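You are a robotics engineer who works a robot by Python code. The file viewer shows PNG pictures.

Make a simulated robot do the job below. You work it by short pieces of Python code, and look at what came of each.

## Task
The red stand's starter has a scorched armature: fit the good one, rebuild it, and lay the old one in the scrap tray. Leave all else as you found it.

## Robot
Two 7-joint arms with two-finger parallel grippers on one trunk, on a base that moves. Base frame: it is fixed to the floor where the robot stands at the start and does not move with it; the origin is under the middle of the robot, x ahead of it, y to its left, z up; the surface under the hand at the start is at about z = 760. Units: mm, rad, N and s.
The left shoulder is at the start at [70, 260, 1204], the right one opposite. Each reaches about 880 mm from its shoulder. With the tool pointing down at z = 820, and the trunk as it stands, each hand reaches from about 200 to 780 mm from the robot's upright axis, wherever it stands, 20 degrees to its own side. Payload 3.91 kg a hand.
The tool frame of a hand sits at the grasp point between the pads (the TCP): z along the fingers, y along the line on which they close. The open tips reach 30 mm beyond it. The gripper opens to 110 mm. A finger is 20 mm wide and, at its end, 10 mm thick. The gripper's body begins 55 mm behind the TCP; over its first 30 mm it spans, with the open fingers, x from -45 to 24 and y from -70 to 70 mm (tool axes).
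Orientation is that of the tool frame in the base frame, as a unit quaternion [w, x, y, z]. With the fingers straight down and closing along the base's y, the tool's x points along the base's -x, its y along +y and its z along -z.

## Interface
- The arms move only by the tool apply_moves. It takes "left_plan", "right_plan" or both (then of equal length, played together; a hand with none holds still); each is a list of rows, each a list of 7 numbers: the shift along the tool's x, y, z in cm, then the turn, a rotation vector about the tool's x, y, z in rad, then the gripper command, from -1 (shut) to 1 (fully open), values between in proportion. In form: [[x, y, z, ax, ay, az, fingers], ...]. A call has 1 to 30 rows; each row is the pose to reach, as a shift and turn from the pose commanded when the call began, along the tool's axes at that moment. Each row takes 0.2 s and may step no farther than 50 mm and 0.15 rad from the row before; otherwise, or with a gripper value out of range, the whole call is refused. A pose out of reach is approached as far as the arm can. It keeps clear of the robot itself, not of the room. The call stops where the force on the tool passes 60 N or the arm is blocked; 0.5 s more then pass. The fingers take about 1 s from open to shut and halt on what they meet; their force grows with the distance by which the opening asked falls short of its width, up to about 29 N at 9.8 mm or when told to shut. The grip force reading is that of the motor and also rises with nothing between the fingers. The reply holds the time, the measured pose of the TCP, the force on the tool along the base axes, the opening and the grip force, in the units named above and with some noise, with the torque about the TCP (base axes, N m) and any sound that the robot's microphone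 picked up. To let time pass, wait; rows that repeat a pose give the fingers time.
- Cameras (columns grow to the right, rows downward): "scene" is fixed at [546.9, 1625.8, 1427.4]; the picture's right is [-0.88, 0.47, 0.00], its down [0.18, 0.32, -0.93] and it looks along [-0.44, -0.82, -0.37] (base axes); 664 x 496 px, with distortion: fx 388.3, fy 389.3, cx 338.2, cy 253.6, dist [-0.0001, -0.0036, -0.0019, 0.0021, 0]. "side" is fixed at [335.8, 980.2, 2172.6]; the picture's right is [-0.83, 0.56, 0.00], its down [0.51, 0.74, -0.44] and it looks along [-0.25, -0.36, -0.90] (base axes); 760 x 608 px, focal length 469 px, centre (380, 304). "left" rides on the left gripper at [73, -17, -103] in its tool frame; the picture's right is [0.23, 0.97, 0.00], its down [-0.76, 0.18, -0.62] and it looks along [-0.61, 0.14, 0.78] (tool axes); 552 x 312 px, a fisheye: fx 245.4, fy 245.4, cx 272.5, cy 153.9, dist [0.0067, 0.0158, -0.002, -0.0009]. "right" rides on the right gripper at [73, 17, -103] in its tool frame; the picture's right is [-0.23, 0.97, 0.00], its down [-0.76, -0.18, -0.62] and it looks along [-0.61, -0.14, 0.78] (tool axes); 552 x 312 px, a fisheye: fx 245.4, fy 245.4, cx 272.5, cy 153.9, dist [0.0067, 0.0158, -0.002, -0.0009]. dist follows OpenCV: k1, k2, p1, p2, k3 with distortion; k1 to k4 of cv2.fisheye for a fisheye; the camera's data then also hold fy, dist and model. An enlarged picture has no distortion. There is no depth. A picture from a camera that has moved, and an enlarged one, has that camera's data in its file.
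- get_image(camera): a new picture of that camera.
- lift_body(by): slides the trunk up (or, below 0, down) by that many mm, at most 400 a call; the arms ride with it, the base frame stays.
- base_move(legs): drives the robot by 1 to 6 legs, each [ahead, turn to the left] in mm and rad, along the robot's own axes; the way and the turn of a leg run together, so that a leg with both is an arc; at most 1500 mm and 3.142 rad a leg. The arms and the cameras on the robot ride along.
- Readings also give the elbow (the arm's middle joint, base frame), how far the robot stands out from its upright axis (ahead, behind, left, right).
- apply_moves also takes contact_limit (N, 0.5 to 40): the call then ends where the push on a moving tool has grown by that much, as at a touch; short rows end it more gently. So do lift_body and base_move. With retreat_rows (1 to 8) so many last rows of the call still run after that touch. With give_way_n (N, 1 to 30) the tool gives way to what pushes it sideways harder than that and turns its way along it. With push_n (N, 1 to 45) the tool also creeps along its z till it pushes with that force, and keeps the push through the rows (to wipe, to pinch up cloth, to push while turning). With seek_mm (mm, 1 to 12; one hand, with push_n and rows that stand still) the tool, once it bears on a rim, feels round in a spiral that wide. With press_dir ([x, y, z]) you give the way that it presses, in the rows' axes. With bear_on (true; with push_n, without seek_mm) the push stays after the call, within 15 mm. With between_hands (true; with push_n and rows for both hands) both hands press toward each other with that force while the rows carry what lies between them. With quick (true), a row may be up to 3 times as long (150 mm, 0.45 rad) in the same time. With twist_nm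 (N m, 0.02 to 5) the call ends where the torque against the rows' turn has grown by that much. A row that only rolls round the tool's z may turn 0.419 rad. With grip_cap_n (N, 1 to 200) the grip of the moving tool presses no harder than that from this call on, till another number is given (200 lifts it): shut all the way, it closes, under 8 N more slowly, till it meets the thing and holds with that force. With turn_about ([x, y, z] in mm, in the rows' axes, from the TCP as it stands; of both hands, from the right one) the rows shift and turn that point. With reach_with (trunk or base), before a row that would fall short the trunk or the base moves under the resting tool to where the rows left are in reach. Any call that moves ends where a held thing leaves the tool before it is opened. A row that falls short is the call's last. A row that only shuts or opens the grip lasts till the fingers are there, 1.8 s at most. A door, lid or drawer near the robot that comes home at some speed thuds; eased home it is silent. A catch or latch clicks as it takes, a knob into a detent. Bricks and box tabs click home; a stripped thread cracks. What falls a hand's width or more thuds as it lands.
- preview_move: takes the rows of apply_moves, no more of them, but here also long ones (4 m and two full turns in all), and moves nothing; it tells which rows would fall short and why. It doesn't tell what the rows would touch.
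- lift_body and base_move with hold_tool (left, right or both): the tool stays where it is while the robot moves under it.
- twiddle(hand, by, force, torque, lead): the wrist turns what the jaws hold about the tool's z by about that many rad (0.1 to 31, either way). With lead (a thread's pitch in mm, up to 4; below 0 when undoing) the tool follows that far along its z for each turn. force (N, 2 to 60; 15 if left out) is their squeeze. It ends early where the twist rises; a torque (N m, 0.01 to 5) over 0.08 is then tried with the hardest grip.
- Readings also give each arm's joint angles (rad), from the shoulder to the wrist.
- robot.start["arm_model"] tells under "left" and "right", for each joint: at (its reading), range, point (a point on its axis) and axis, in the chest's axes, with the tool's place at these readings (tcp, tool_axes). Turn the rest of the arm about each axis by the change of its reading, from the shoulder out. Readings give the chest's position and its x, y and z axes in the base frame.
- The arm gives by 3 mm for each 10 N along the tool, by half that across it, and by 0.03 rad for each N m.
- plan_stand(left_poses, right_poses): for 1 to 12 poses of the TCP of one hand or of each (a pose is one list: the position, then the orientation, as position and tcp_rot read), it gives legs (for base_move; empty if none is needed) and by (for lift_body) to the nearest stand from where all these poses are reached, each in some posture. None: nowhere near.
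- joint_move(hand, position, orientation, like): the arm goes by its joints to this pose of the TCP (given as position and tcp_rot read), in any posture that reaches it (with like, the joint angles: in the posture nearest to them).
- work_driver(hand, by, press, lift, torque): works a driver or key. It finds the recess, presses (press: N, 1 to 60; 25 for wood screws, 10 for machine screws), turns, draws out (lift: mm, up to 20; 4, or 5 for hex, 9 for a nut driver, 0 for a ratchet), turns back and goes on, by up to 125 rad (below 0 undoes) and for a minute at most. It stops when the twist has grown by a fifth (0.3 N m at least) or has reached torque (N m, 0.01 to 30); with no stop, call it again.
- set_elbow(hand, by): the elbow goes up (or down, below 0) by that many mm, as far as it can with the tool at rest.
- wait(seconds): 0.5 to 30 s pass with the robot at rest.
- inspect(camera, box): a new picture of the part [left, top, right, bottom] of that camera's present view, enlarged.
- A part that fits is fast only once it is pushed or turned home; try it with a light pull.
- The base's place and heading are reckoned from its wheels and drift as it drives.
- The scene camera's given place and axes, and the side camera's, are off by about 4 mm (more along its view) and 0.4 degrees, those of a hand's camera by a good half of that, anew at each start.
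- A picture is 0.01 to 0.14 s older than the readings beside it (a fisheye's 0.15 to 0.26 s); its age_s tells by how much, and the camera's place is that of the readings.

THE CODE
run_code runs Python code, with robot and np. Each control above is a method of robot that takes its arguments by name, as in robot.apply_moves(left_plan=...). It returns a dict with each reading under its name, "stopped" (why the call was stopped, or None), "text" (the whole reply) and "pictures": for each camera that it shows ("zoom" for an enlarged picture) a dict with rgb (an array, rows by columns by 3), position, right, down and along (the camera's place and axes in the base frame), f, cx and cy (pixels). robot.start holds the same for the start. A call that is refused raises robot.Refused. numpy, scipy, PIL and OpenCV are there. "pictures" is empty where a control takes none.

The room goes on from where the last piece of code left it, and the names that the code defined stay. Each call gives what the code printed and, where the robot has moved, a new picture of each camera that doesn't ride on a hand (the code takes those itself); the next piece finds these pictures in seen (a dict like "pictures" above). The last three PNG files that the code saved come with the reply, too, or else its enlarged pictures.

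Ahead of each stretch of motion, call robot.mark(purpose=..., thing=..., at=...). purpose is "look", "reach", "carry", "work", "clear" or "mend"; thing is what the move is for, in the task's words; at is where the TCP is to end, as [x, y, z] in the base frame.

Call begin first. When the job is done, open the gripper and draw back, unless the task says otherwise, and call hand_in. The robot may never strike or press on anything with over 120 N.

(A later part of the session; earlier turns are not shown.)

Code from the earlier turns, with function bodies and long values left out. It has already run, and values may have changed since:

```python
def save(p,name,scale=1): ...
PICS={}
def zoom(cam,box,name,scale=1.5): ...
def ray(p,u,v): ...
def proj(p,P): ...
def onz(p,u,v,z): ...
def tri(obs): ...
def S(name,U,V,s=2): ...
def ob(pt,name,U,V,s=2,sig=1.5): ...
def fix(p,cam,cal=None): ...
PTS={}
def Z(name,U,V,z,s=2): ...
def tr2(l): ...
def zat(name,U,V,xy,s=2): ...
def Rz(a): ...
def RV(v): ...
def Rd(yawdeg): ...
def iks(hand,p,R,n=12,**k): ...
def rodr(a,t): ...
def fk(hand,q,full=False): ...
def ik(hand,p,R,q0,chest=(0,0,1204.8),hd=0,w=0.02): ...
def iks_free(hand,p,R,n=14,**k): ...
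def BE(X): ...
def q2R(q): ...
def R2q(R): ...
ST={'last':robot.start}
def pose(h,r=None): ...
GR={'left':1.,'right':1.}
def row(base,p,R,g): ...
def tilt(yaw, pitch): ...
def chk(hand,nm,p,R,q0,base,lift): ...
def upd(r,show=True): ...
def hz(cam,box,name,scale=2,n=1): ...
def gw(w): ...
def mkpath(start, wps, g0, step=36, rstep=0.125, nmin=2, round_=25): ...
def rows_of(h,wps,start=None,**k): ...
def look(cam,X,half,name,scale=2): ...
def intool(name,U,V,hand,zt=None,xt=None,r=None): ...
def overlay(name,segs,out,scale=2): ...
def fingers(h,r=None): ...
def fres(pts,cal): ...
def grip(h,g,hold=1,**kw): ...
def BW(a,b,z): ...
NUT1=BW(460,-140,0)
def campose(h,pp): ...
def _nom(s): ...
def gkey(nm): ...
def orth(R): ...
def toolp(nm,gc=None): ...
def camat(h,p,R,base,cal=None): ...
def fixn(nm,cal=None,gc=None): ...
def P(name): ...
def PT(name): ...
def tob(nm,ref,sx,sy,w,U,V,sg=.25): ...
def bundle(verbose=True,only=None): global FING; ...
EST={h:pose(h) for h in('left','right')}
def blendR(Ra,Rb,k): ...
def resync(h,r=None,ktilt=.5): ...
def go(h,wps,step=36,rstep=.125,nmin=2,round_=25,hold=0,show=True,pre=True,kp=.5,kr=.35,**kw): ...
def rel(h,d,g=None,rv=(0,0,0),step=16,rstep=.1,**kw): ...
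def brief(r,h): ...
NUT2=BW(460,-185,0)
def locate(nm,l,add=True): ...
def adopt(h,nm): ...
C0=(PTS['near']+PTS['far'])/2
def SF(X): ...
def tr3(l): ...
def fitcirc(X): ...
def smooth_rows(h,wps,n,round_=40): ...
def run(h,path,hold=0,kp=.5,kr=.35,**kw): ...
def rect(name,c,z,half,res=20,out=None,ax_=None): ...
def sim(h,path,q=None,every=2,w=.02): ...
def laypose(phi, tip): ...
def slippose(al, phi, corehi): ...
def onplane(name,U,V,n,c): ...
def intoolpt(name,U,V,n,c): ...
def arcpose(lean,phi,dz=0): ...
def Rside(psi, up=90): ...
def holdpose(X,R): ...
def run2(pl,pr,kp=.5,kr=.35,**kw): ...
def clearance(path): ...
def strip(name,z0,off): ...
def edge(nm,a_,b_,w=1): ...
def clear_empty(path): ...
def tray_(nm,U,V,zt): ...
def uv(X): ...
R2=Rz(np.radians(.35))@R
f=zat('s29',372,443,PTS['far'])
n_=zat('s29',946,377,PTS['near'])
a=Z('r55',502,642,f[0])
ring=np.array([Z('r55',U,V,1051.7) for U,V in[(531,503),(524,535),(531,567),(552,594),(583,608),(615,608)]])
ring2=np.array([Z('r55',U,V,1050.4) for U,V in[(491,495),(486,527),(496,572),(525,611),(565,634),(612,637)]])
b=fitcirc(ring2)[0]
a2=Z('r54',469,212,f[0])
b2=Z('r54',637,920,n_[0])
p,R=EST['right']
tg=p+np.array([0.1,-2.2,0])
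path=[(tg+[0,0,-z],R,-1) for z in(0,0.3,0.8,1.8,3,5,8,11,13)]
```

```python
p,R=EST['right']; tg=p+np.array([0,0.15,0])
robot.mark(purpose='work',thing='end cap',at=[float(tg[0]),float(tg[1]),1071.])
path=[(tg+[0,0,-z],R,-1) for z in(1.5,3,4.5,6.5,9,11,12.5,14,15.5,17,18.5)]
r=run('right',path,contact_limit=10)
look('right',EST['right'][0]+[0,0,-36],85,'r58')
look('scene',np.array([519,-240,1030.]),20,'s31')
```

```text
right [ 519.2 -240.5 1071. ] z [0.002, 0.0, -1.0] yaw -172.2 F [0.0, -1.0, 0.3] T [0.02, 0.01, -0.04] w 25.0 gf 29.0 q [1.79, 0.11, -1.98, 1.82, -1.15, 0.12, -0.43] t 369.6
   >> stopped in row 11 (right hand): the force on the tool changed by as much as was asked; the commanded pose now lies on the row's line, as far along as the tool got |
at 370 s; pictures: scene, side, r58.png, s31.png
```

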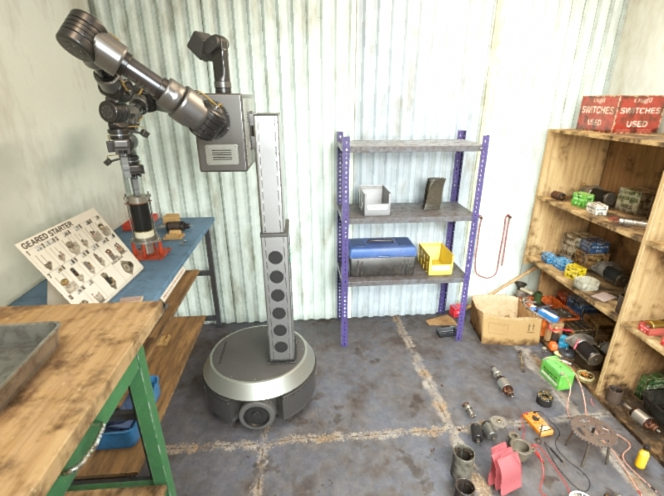

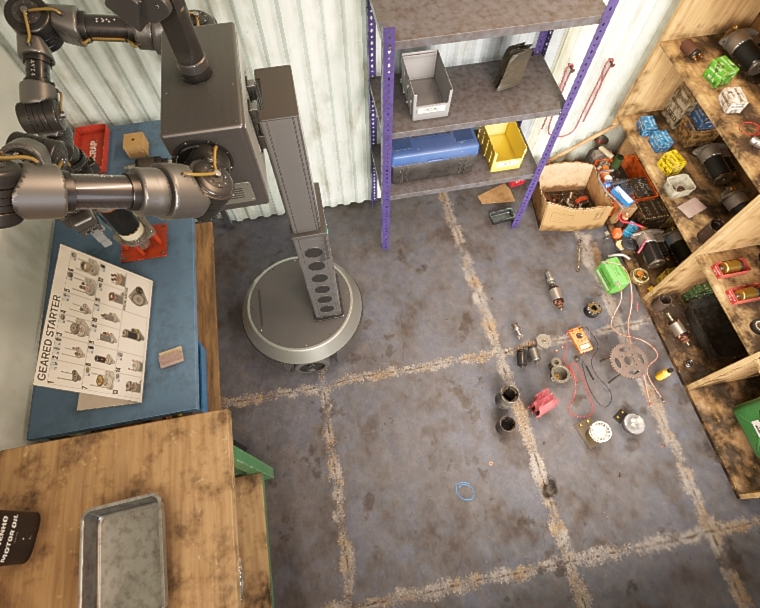

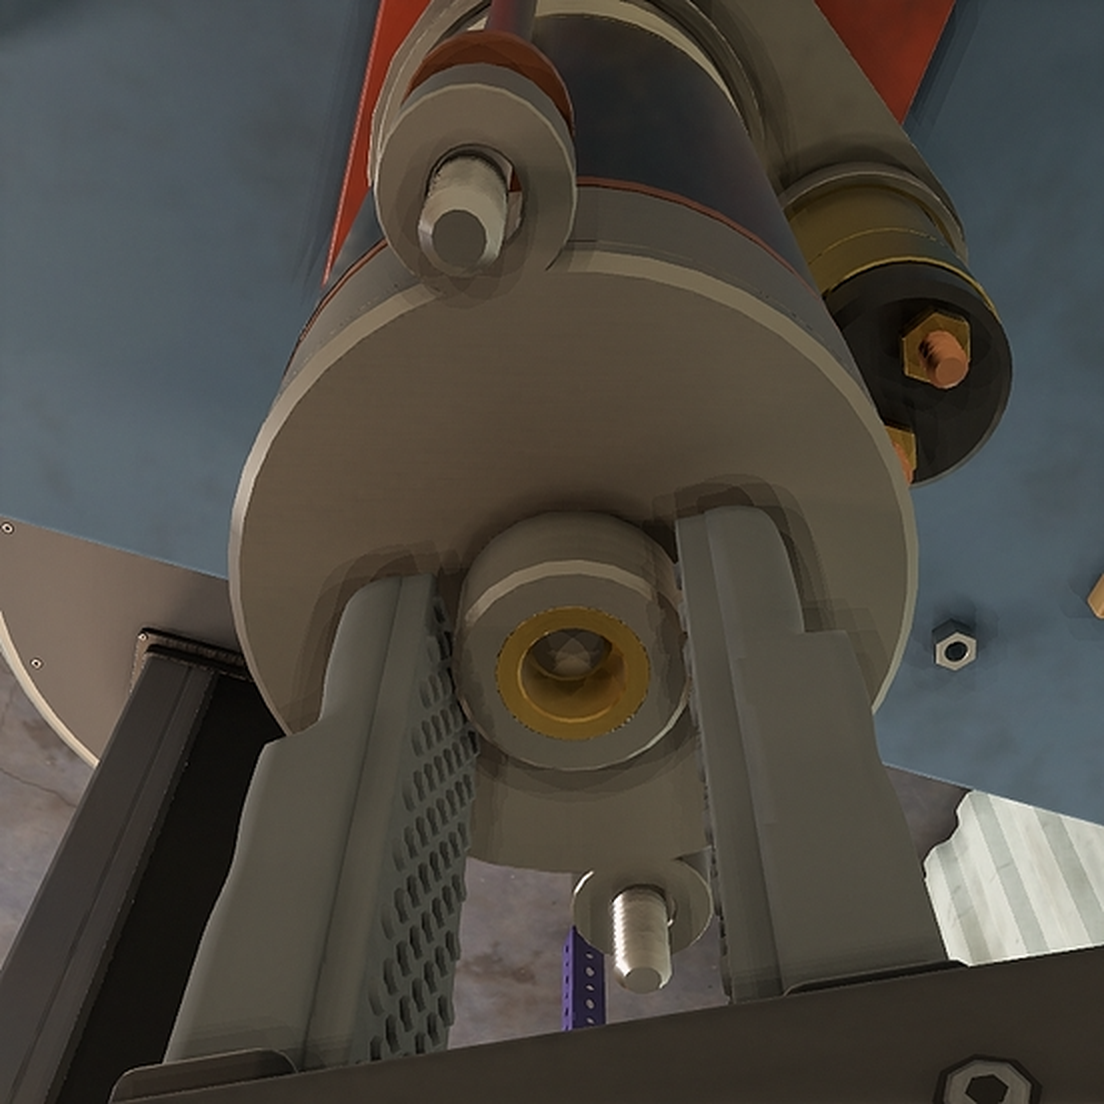

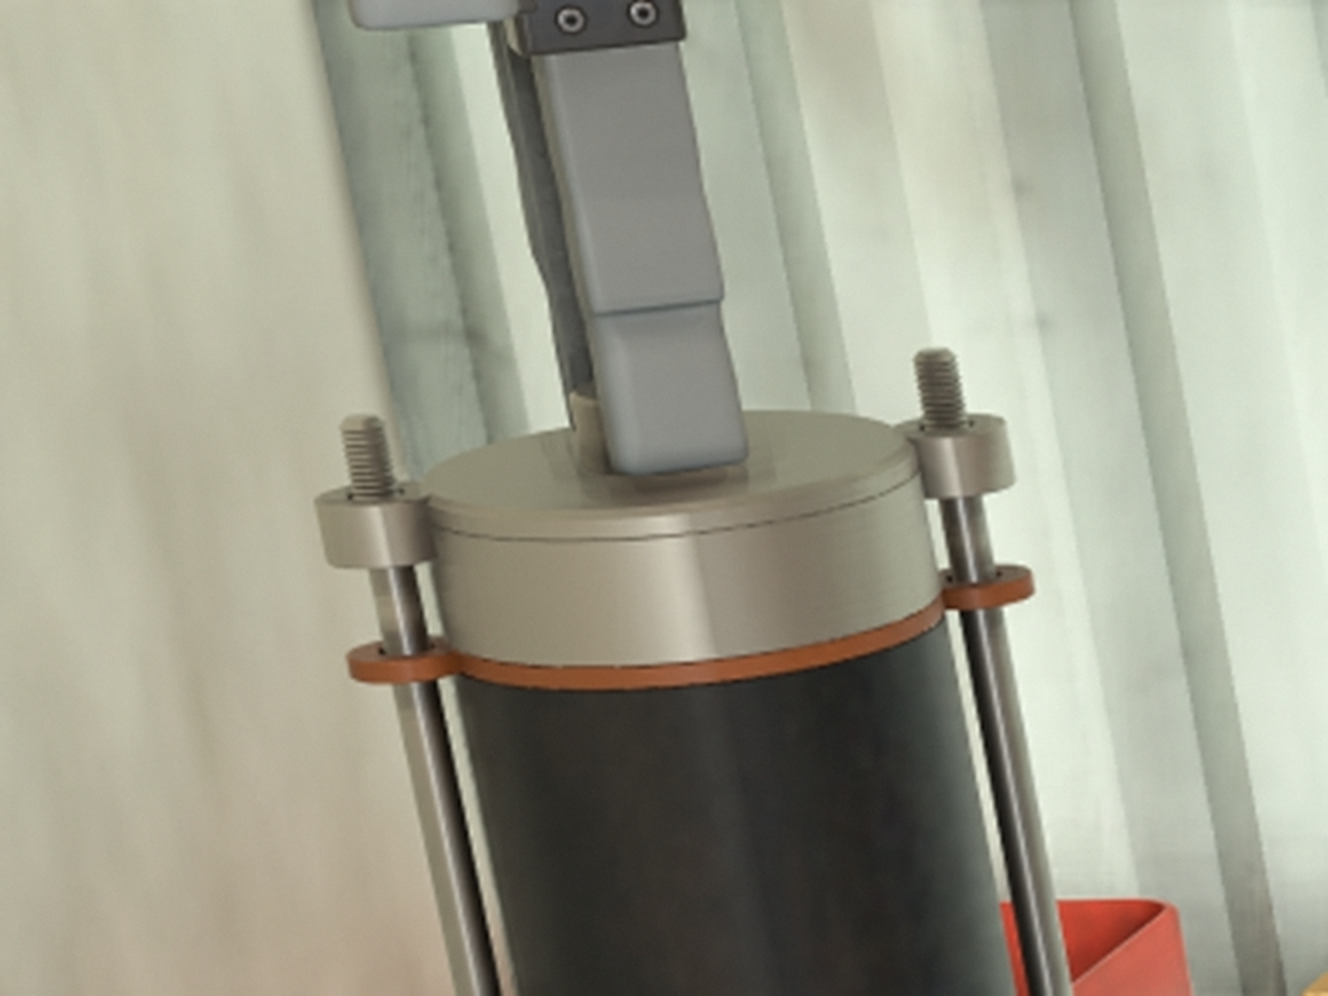

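```python
print('ear tops now',zat('s31',372,495,PTS['far']),zat('s31',947,425,PTS['near']),'was',zat('s3',196,748,PTS['far']),zat('s3',772,677,PTS['near']))
robot.mark(purpose='clear',thing='end cap',at=[519.,-240.,1105.])
r=grip('right',gw(36))
p=EST['right'][0]; Rn=Rd(-113.6); tg=np.array([365.8,-311.3,793.5])
robot.mark(purpose='reach',thing='nut',at=[365.8,-311.3,791.5])
Rm=blendR(EST['right'][1],Rn,.6)
path=smooth_rows('right',[(np.array([p[0],p[1],1108.]),EST['right'][1],gw(36)),(np.array([420,-285,1108.]),Rm,gw(30)),(np.array([368,-311,1040.]),Rn,gw(26)),(tg+[0,0,50],Rn,gw(26)),(tg,Rn,gw(26))],24,round_=22)
sim('right',path,w=.004,every=3)
r=run('right',path)
look('right',tg+[0,0,-26],30,'r59')
look('scene',np.array([519,-240,1030.]),20,'s32')
print(NUT1,NUT2)
```

```text
ear tops now (np.float64(1038.5), 0.6) (np.float64(1038.7), 0.4) was (np.float64(1037.8), 0.7) (np.float64(1038.1), 0.3)
right [ 519.5 -240.5 1070.8] z [0.002, 0.0, -1.0] yaw -172.2 F [-0.6, 0.6, -0.3] T [0.0, 0.02, -0.01] w 36.3 gf 0.1 q [1.79, 0.11, -1.98, 1.82, -1.15, 0.12, -0.43] t 370.2
0 [ 572.  -13. 1074.] [ 1.85  0.1  -2.04  1.84 -1.08  0.16 -0.4 ] e0.0 m0.39 j5 elb [ 543. -224. 1444.] wr [ 572.  -13. 1264.]
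3 [ 568.  -17. 1104.] [ 1.93  0.11 -2.03  1.88 -1.07  0.21 -0.39] e0.0 m0.39 j5 elb [ 535. -230. 1472.] wr [ 568.  -17. 1294.]
6 [ 536.  -52. 1108.] [ 1.95  0.2  -2.03  2.07 -1.07  0.15 -0.6 ] e0.0 m0.40 j5 elb [ 529. -264. 1480.] wr [ 536.  -52. 1298.]
9 [ 497.  -95. 1102.] [ 1.95  0.31 -2.04  2.27 -1.08  0.06 -0.86] e0.0 m0.24 j4 elb [ 522. -303. 1478.] wr [ 497.  -95. 1292.]
12 [ 467. -132. 1048.] [ 1.81  0.38 -2.1   2.37 -1.1  -0.15 -1.19] e0.0 m0.14 j4 elb [ 530. -329. 1424.] wr [ 467. -132. 1238.]
15 [ 461. -138.  955.] [ 1.53  0.4  -2.12  2.22 -1.13 -0.36 -1.39] e0.0 m0.29 j4 elb [ 532. -338. 1322.] wr [ 461. -138. 1145.]
18 [ 460. -139.  859.] [ 1.23  0.44 -2.04  1.97 -1.11 -0.51 -1.65] e0.0 m0.36 j5 elb [ 505. -351. 1223.] wr [ 460. -139. 1049.]
21 [ 460. -139.  805.] [ 1.06  0.46 -1.94  1.8  -1.07 -0.58 -1.86] e0.0 m0.39 j5 elb [ 476. -356. 1170.] wr [ 460. -139.  995.]
23 [ 460. -139.  794.] [ 1.02  0.46 -1.91  1.76 -1.06 -0.59 -1.91] e0.0 m0.41 j5 elb [ 469. -357. 1159.] wr [ 460. -139.  983.]
right [ 365.6 -311.5  792.8] z [-0.002, -0.004, -1.0] yaw -113.7 F [-0.2, -0.4, 0.0] T [-0.01, -0.03, 0.02] w 26.4 gf 0.0 q [1.16, 0.38, -2.18, 1.77, -0.87, -0.51, -1.81] t 375.3
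[ 365.48 -312.45    0.  ] [ 347.46 -353.69    0.  ]
at 375 s; pictures: scene, side, r59.png, s32.png
```

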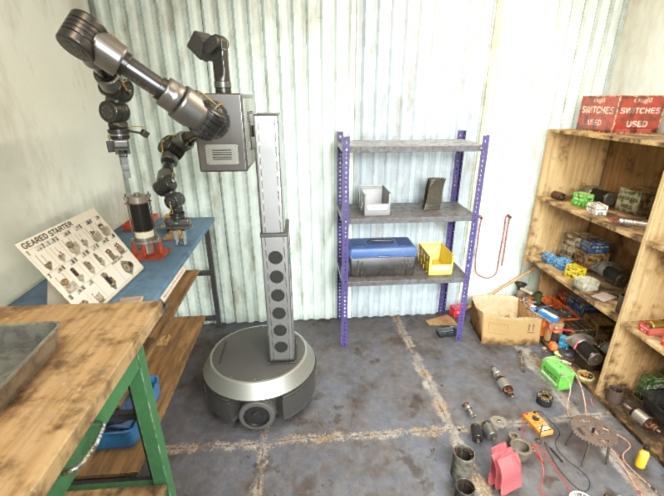

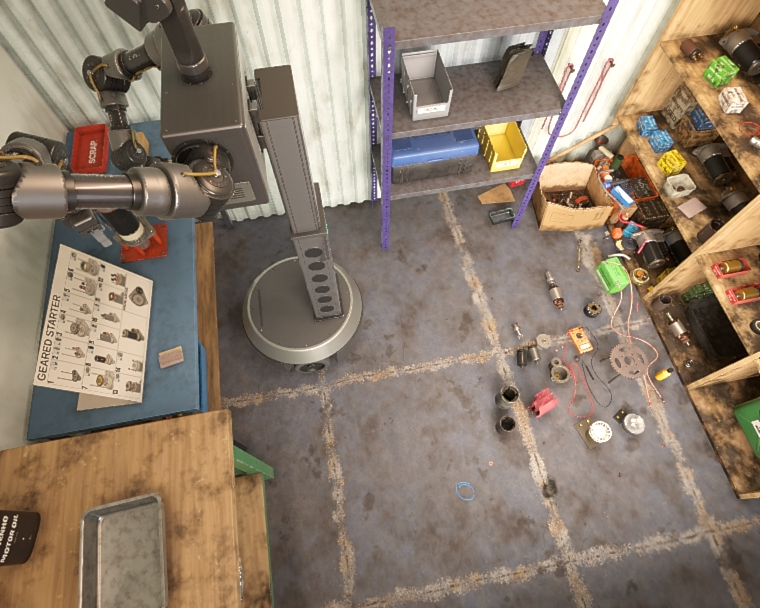

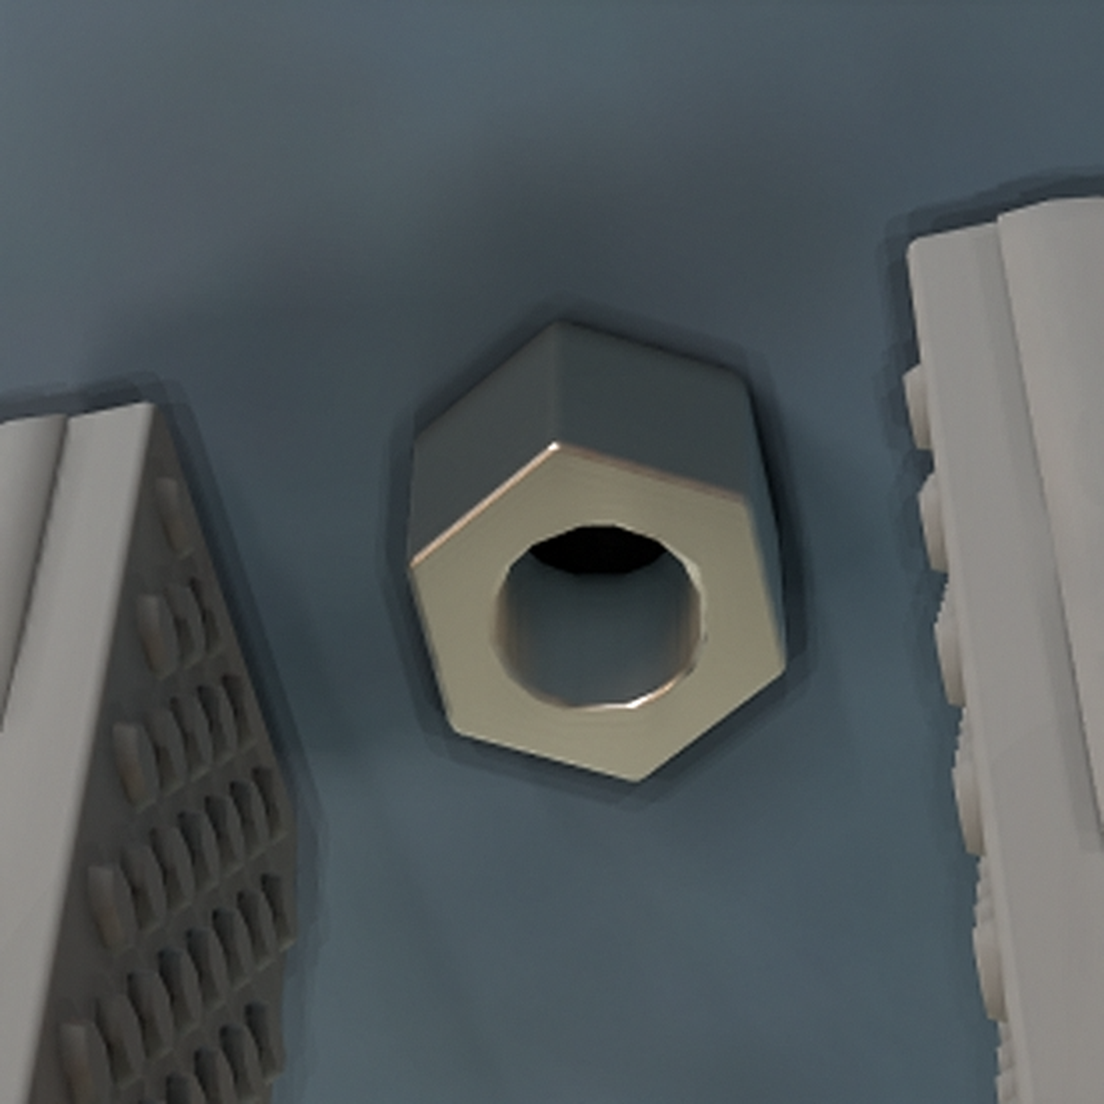

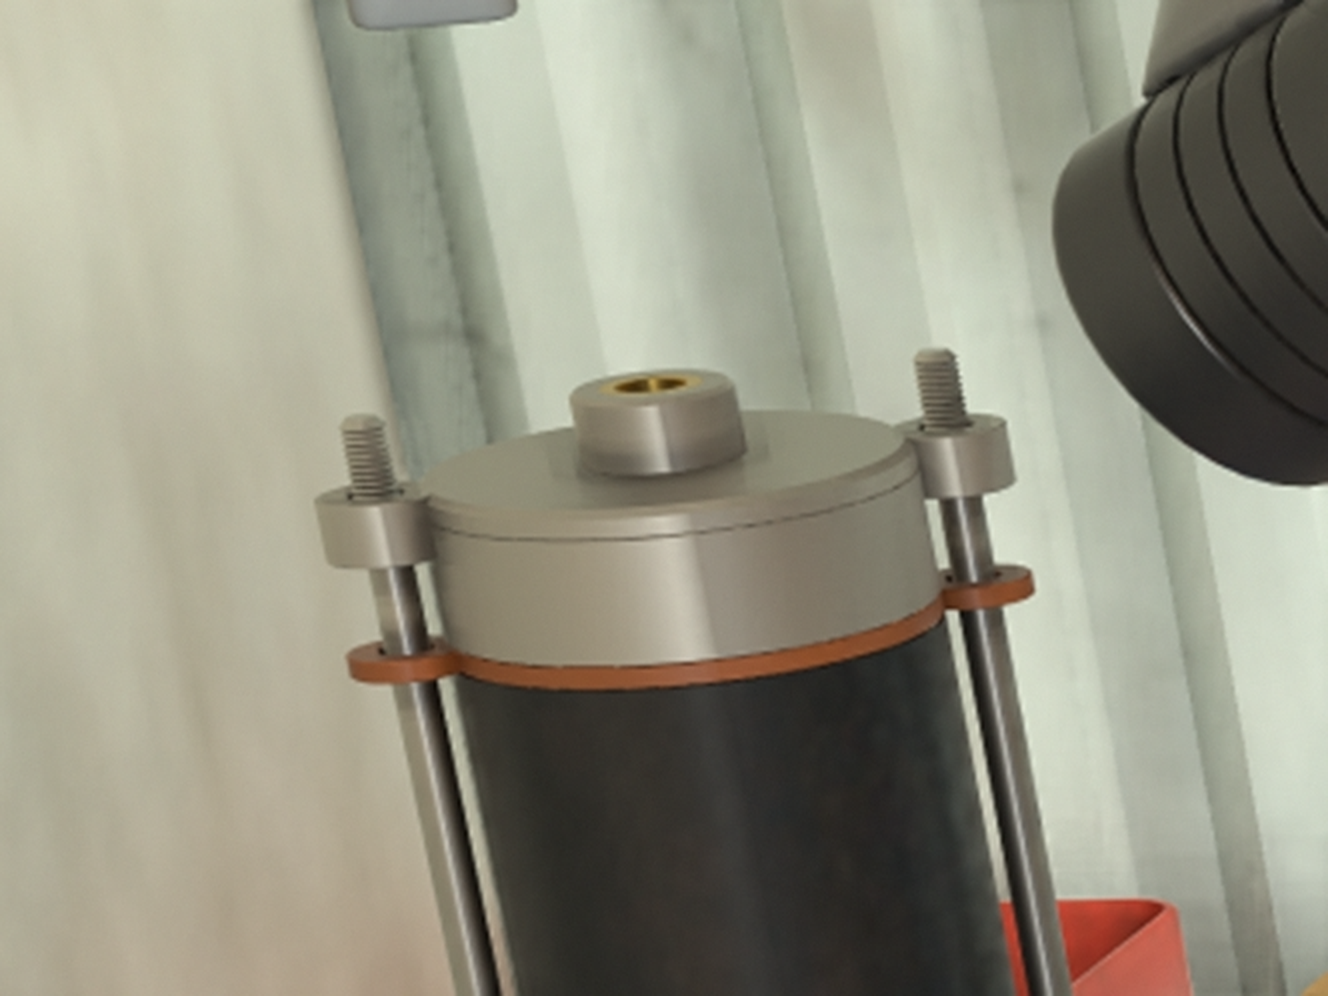

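```python
print('boss now',zat('s32',651,385,C0),'was',zat('s3',476,634,C0))
hexp=[(556,443),(748,499),(785,667),(636,783),(455,731),(410,565)]
for zt in (20,21,22,23,24):
    X=np.array([tray_('r59',U,V,zt) for U,V in hexp]); c=X.mean(0); print(zt,c.round(2),np.linalg.norm(X-c,axis=1).mean().round(2),np.degrees(np.arctan2((X-c)[:,1],(X-c)[:,0])).round(1),'bottom corner',tray_('r59',560,319,zt+10).round(2),X[0].round(2))
print('tips',tray_('r59',153,403,30).round(2),tray_('r59',910,240,30).round(2),tray_('r59',297,810,30).round(2))
print(toolp('r59')[0])
for n in ['r4','r5','r6','r7','r8','r9','r10','r11','r12','r13','r14']:
    t,R=toolp(n); print(n,t.round(1),'yaw %.1f'%np.degrees(np.arctan2(-R[1,0],-R[0,0])),PICS[n]['f'])
```

```text
boss now (np.float64(1051.6), 0.4) was (np.float64(1051.5), 0.2)
20 [ 2.29  1.06 20.  ] 7.05 [   0.8   60.7  119.8 -178.5 -119.5  -59.5] bottom corner [ 9.1   1.17 30.  ] [ 9.36  1.17 20.  ]
21 [ 1.72  0.94 21.  ] 7.11 [   0.8   60.7  119.8 -178.5 -119.5  -59.5] bottom corner [ 8.63  1.06 31.  ] [ 8.85  1.04 21.  ]
22 [ 1.15  0.81 22.  ] 7.16 [   0.8   60.7  119.8 -178.5 -119.5  -59.5] bottom corner [ 8.15  0.94 32.  ] [ 8.33  0.91 22.  ]
23 [ 0.58  0.68 23.  ] 7.22 [   0.8   60.7  119.8 -178.5 -119.5  -59.5] bottom corner [ 7.67  0.82 33.  ] [ 7.82  0.78 23.  ]
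24 [ 0.01  0.55 24.  ] 7.27 [   0.8   60.7  119.8 -178.5 -119.5  -59.5] bottom corner [ 7.19  0.7  34.  ] [ 7.31  0.65 24.  ]
tips [  9.16 -14.33  30.  ] [ 9.32 14.2  30.  ] [ -9.31 -13.87  30.  ]
[ 365.76 -312.9   793.12]
r4 [ 475.8 -245.5 1105.6] yaw 66.3 1047.7
r5 [ 474.1 -245.9 1070. ] yaw 66.4 1878.6
r6 [ 474.1 -245.6 1072.2] yaw -33.5 1859.0
r7 [ 474.2 -245.5 1077.4] yaw -43.0 1862.3
r8 [ 365.  -312.7  789.7] yaw -113.6 1437.3
r9 [ 564.1 -235.9 1099.6] yaw -173.5 1048.8
r10 [ 563.8 -234.8 1071.1] yaw -32.6 1872.0
r11 [ 563.8 -235.2 1079.1] yaw -42.9 1868.8
r12 [ 346.2 -354.8  790. ] yaw -113.6 1435.4
r13 [ 346.2 -354.8  790. ] yaw -113.6 1793.6
r14 [ 519.4 -238.8 1096.3] yaw -173.1 666.3
at 375 s; pictures: none, as the robot has not moved
```

```python
r=robot.apply_moves(right_plan=[[0.06,0.06,0.12,0,0,0,gw(21)],[0.06,0.06,0.12,0,0,0,-1]]); GR['right']=-1; ST['last']=r; brief(r,'right')
p,R=EST['right']; EST['right']=((p+R@np.array([.6,.6,1.2])+pose('right')[0])/2,R)
assert 10<r['right_grip_width']<15
p=EST['right'][0]; hov=np.array([474.8,-244.6,1099.])
robot.mark(purpose='carry',thing='nut',at=[474.8,-244.6,1077.])
path=smooth_rows('right',[(p+[0,0,80],Rn,-1),(np.array([372,-308,1050.]),Rn,-1),(np.array([420,-280,1122.]),Rn,-1),(hov+[-4,-2,20],Rn,-1),(hov,Rn,-1)],20,round_=22)
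r=run('right',path)
look('right',hov+[0,0,-36],34,'r60')
look('scene',np.array([490,-244,1055.]),14,'s33')
```

```text
right [ 367.1 -310.9  793.7] z [-0.002, -0.004, -1.0] yaw -113.7 F [-0.3, -0.6, 1.9] T [-0.02, 0.01, -0.04] w 13.9 gf 29.2 q [1.16, 0.37, -2.18, 1.76, -0.87, -0.51, -1.81] t 376.0
right [ 475.7 -244.  1097.3] z [-0.002, -0.004, -1.0] yaw -113.7 F [0.4, 0.9, 0.1] T [-0.02, -0.03, -0.01] w 13.9 gf 29.3 q [1.83, 0.19, -1.89, 2.03, -1.22, 0.11, -1.32] t 380.4
at 380 s; pictures: scene, side, r60.png, s33.png
```

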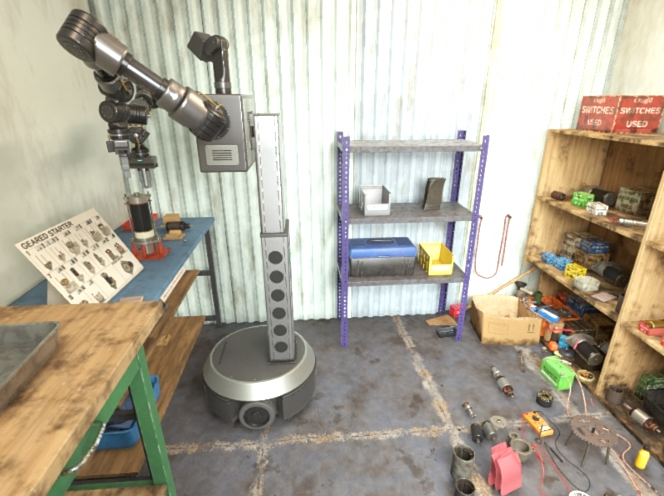

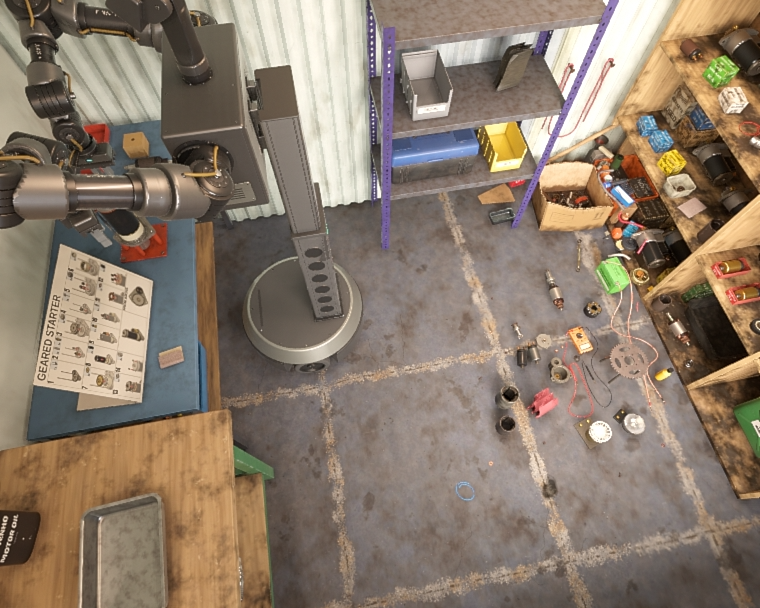

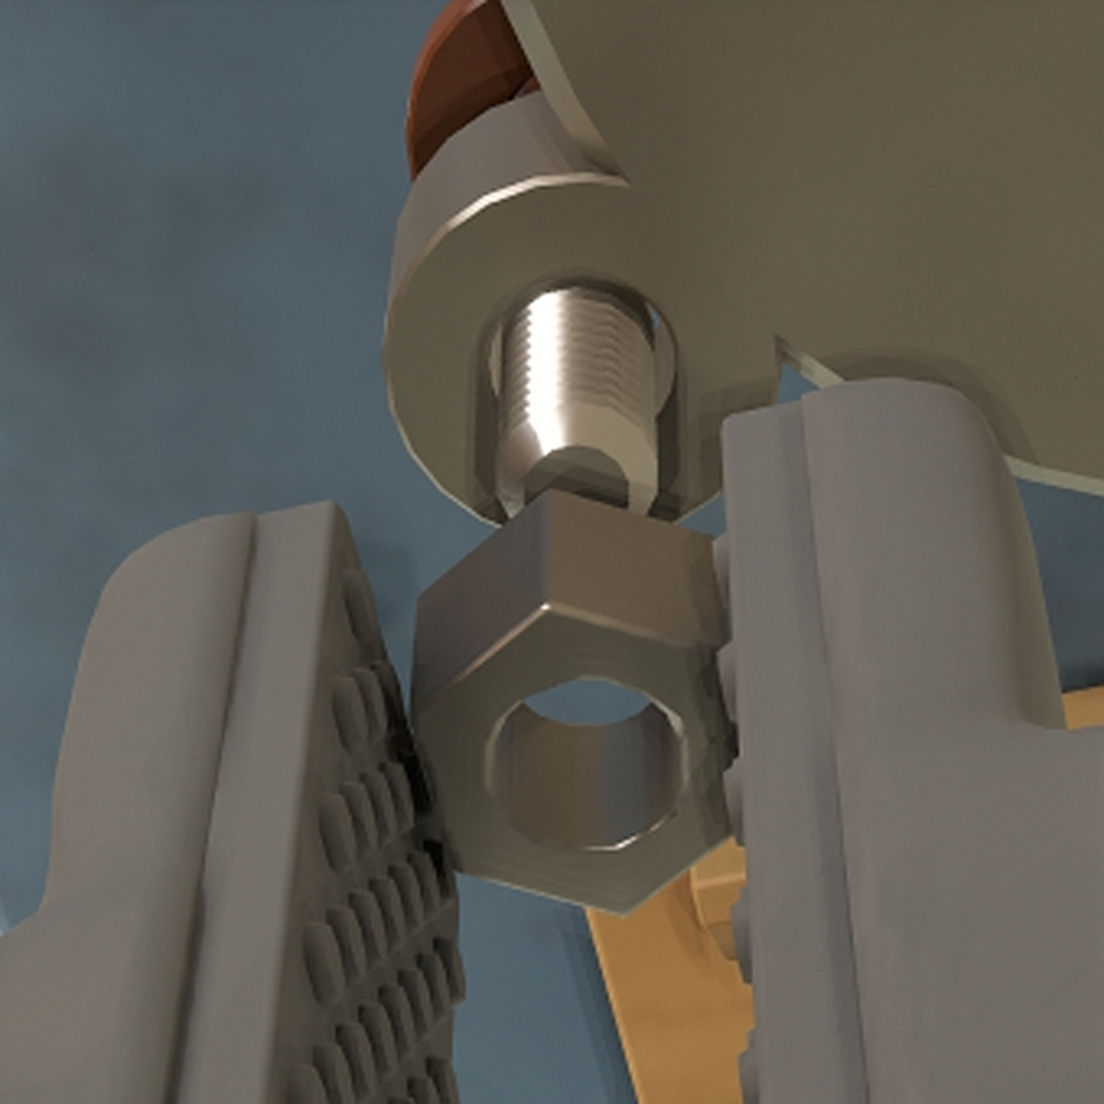

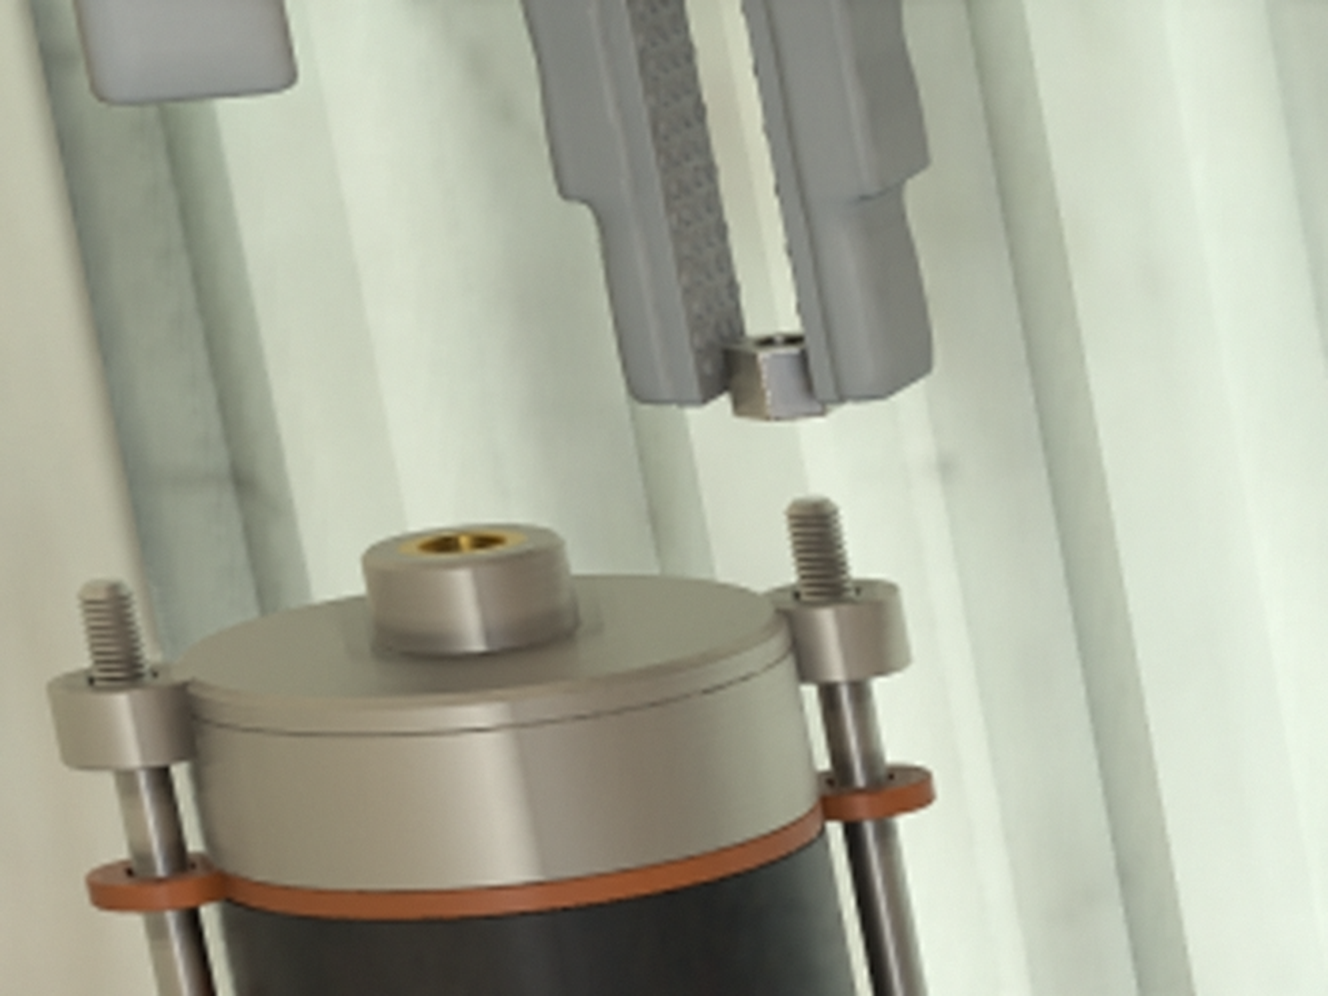

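```python
nt=zat('s33',779,342,PTS['near']); sd=zat('s33',811,502,PTS['near']); print('nut top',nt,'stud',sd)
zs=sd[0]
ring=np.array([Z('r60',U,V,zs) for U,V in[(524,490),(532,465),(553,450),(578,446),(603,452),(622,468),(629,492)]]); cs=fitcirc(ring); print('stud',cs)
hole=np.array([Z('r60',U,V,nt[0]) for U,V in[(486,765),(500,718),(540,685),(590,674),(640,685),(678,718),(690,765),(672,815),(620,850),(570,851),(515,826)]]); ch=fitcirc(hole); print('hole',ch)
print('corners mid',(Z('r60',547,604,nt[0])+Z('r60',624,916,nt[0]))/2)
print('nut-stud',ch[0]-cs[0]); t,R=toolp('r60'); print('tool',t,EST['right'][0],'nut in tool',R.T@(np.r_[ch[0],nt[0]]-t))
```

```text
nut top (np.float64(1074.5), 0.6) stud (np.float64(1051.6), 0.2)
stud (array([ 474.1 , -247.01]), np.float64(2.38), np.float64(0.05))
hole (array([ 474.36, -247.6 ]), np.float64(4.15), np.float64(0.07))
corners mid [ 474.31 -247.54 1074.5 ]
nut-stud [ 0.27 -0.59]
tool [ 475.06 -246.13 1098.53] [ 475.25 -244.3  1098.15] nut in tool [-1.51 -0.04 24.04]
at 380 s; pictures: none, as the robot has not moved
```

```python
p,R=EST['right']; tg=p+np.array([-0.2,0.5,0])
path=[(tg+[0,0,-z],R,-1) for z in(2,6,9.5,11)]
r=run('right',path,contact_limit=3)
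look('right',EST['right'][0]+[0,0,-34],26,'r61')
look('scene',np.array([480,-244,1050.]),10,'s34')
```

```text
right [ 475.4 -242.9 1088.1] z [-0.002, -0.004, -1.0] yaw -113.7 F [1.2, -0.5, 0.2] T [-0.02, -0.02, -0.04] w 13.9 gf 29.0 q [1.81, 0.18, -1.9, 2.02, -1.22, 0.09, -1.32] t 381.6
at 382 s; pictures: scene, side, r61.png, s34.png
```

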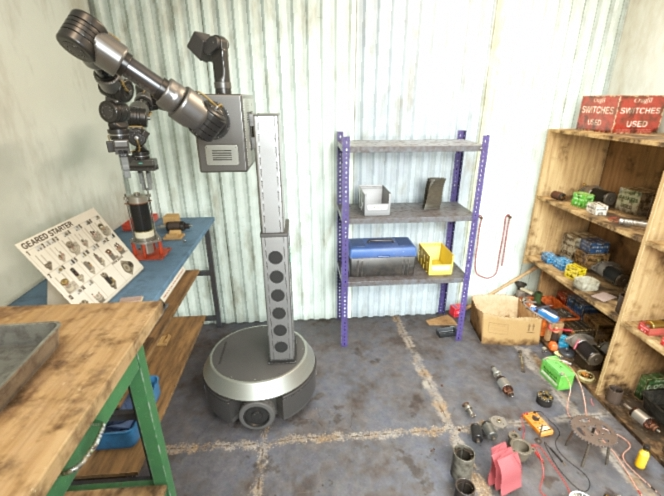

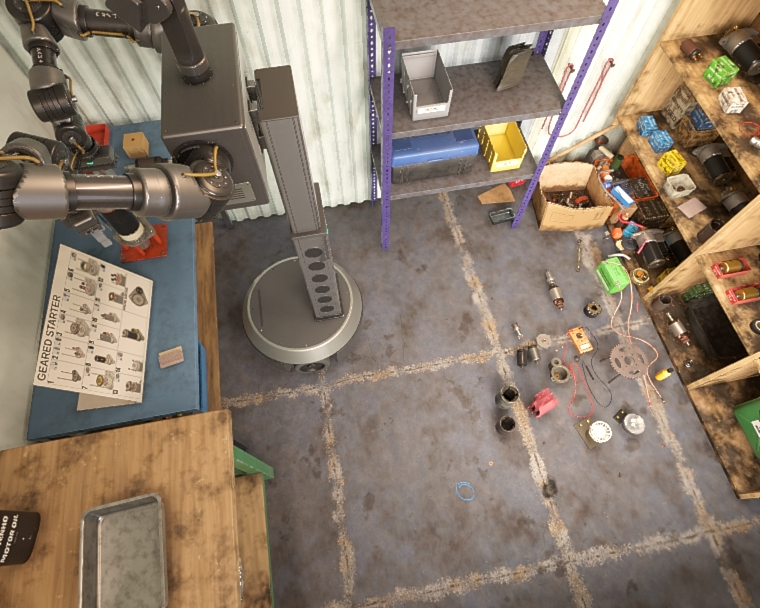

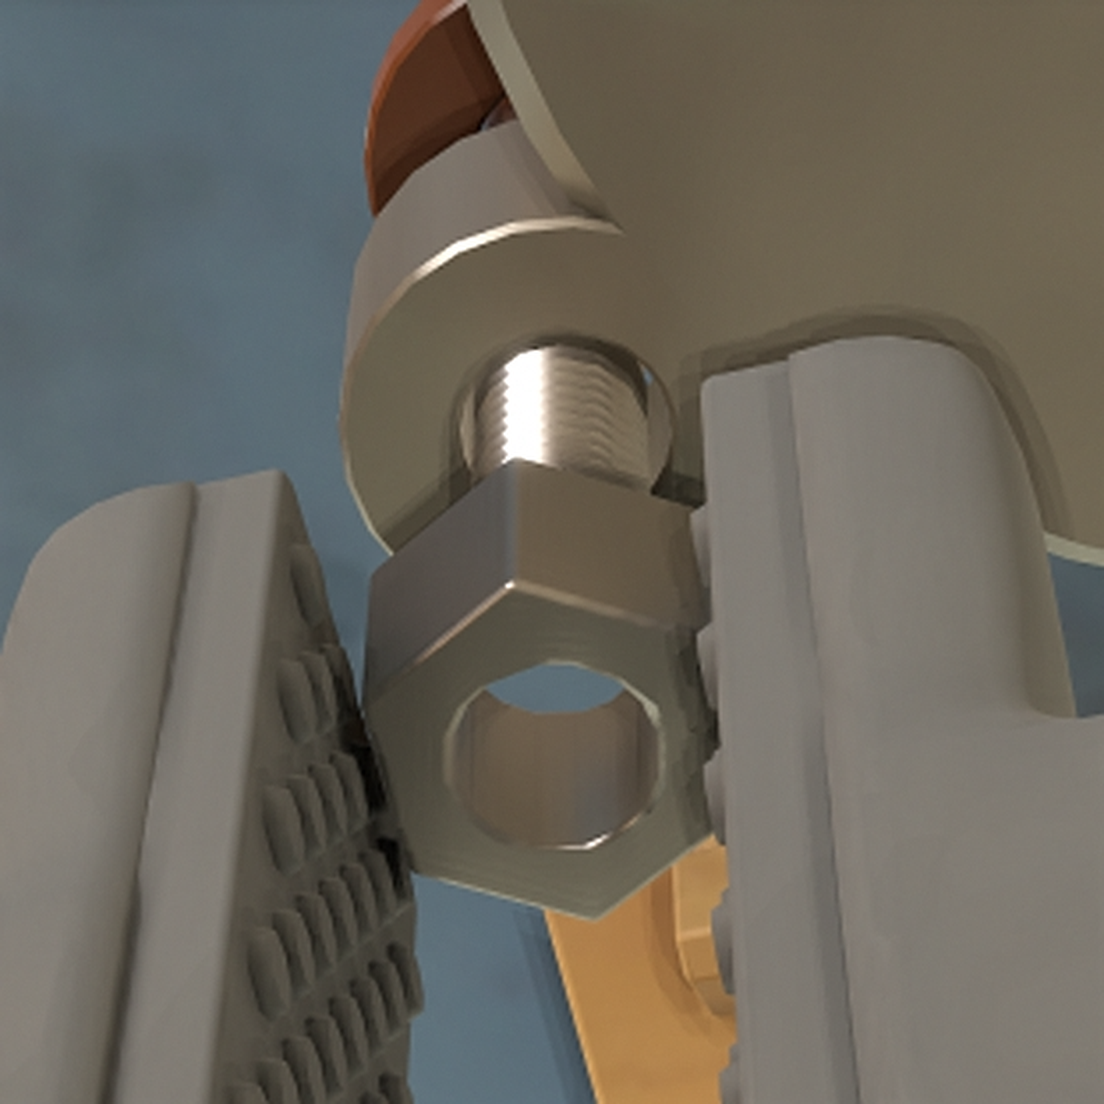

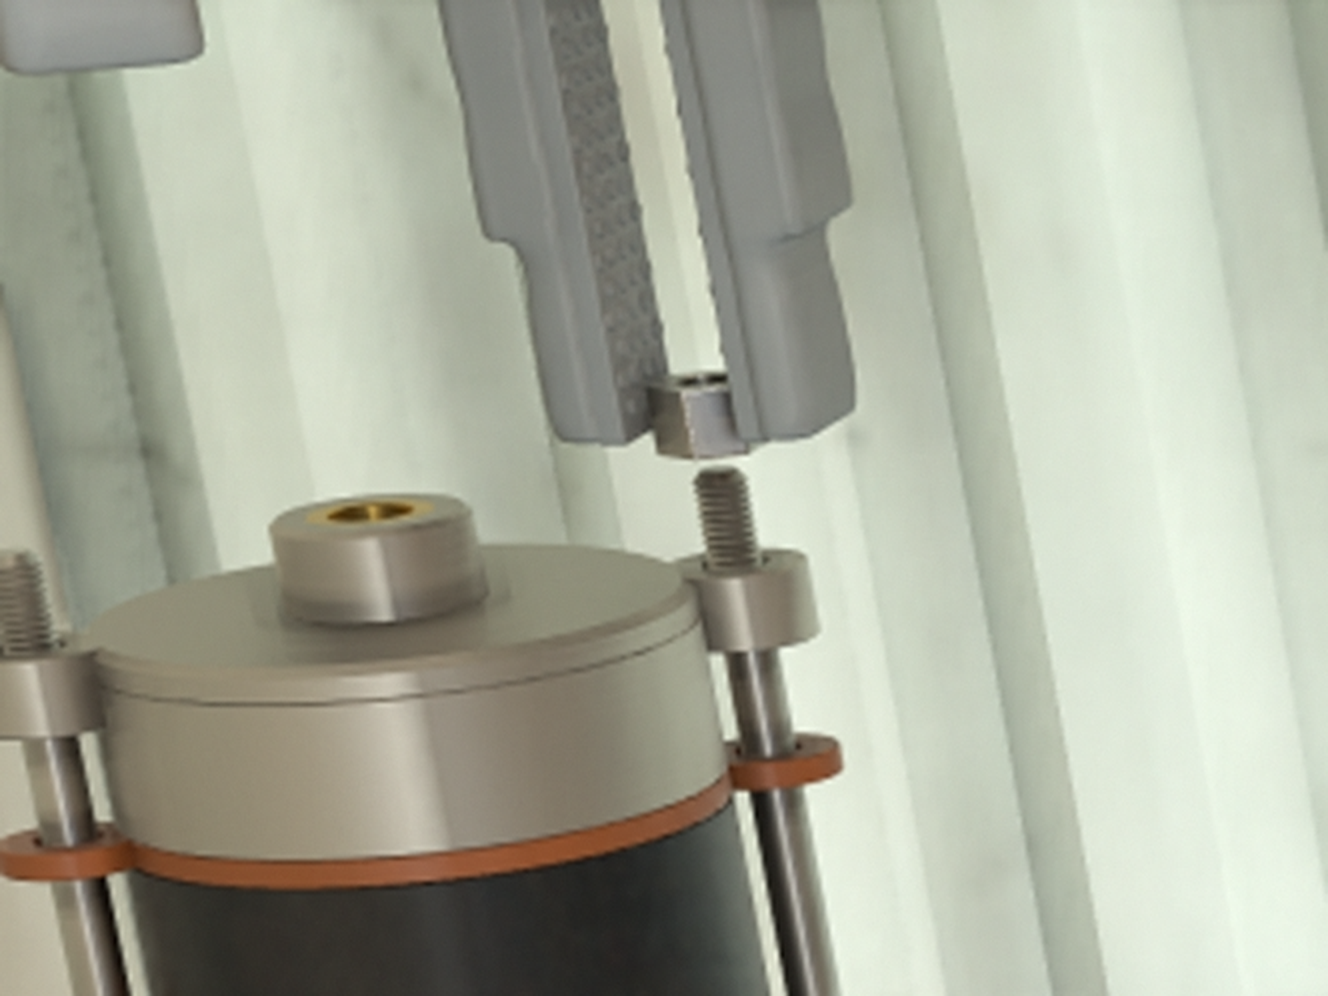

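```python
nt2=zat('s34',702,380,PTS['near']); sd2=zat('s34',718,470,PTS['near']); print(nt2,sd2)
m0=(Z('r60',547,604,nt[0])+Z('r60',624,916,nt[0]))/2; m1=(Z('r61',511,582,nt2[0])+Z('r61',595,921,nt2[0]))/2
k0=Z('r60',629,183,1039); k1=Z('r61',623,232,1039)
e0=fitcirc([Z('r60',U,V,1039) for U,V in[(530,177),(480,200),(430,243),(398,297),(385,362),(398,425),(440,487)]]); e1=fitcirc([Z('r61',U,V,1039) for U,V in[(510,225),(452,246),(395,290),(356,350),(341,420),(350,488),(383,545)]])
print(m0-k0,m1-k1,m0[:2]-e0[0],m1[:2]-e1[0],e0,e1)
print('now nut-stud',np.array([.24,-.55])+((m1-k1)-(m0-k0))[:2],np.array([.24,-.55])+(m1[:2]-e1[0])-(m0[:2]-e0[0]))
```

```text
(np.float64(1064.7), 0.3) (np.float64(1051.8), 0.4)
[-7.26 -6.52 35.5 ] [-7.51 -5.49 25.7 ] [-0.43 -0.37] [-0.44  0.18] (array([ 474.74, -247.17]), np.float64(9.66), np.float64(0.05)) (array([ 474.38, -245.08]), np.float64(9.35), np.float64(0.04))
now nut-stud [-0.01  0.48] [ 0.23 -0.01]
at 382 s; pictures: none, as the robot has not moved
```

```python
p,R=EST['right']; tg=p+np.array([-0.05,-0.3,0])
path=[(tg+[0,0,-z],R,-1) for z in(1,2.5,4,6,8,9.5,11,12.5,14)]
r=run('right',path,contact_limit=4)
look('right',EST['right'][0]+[0,0,-30],26,'r62')
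look('scene',np.array([480,-244,1050.]),10,'s35')
```

```text
right [ 475.  -244.6 1075.4] z [-0.002, -0.004, -1.0] yaw -113.7 F [-0.8, 0.5, -0.1] T [-0.02, 0.01, 0.0] w 13.9 gf 28.8 q [1.78, 0.18, -1.92, 2.01, -1.21, 0.06, -1.33] t 383.8
   >> stopped in row 9 (right hand): the force on the tool changed by as much as was asked; the commanded pose now lies on the row's line, as far along as the tool got |
at 384 s; pictures: scene, side, r62.png, s35.png
```

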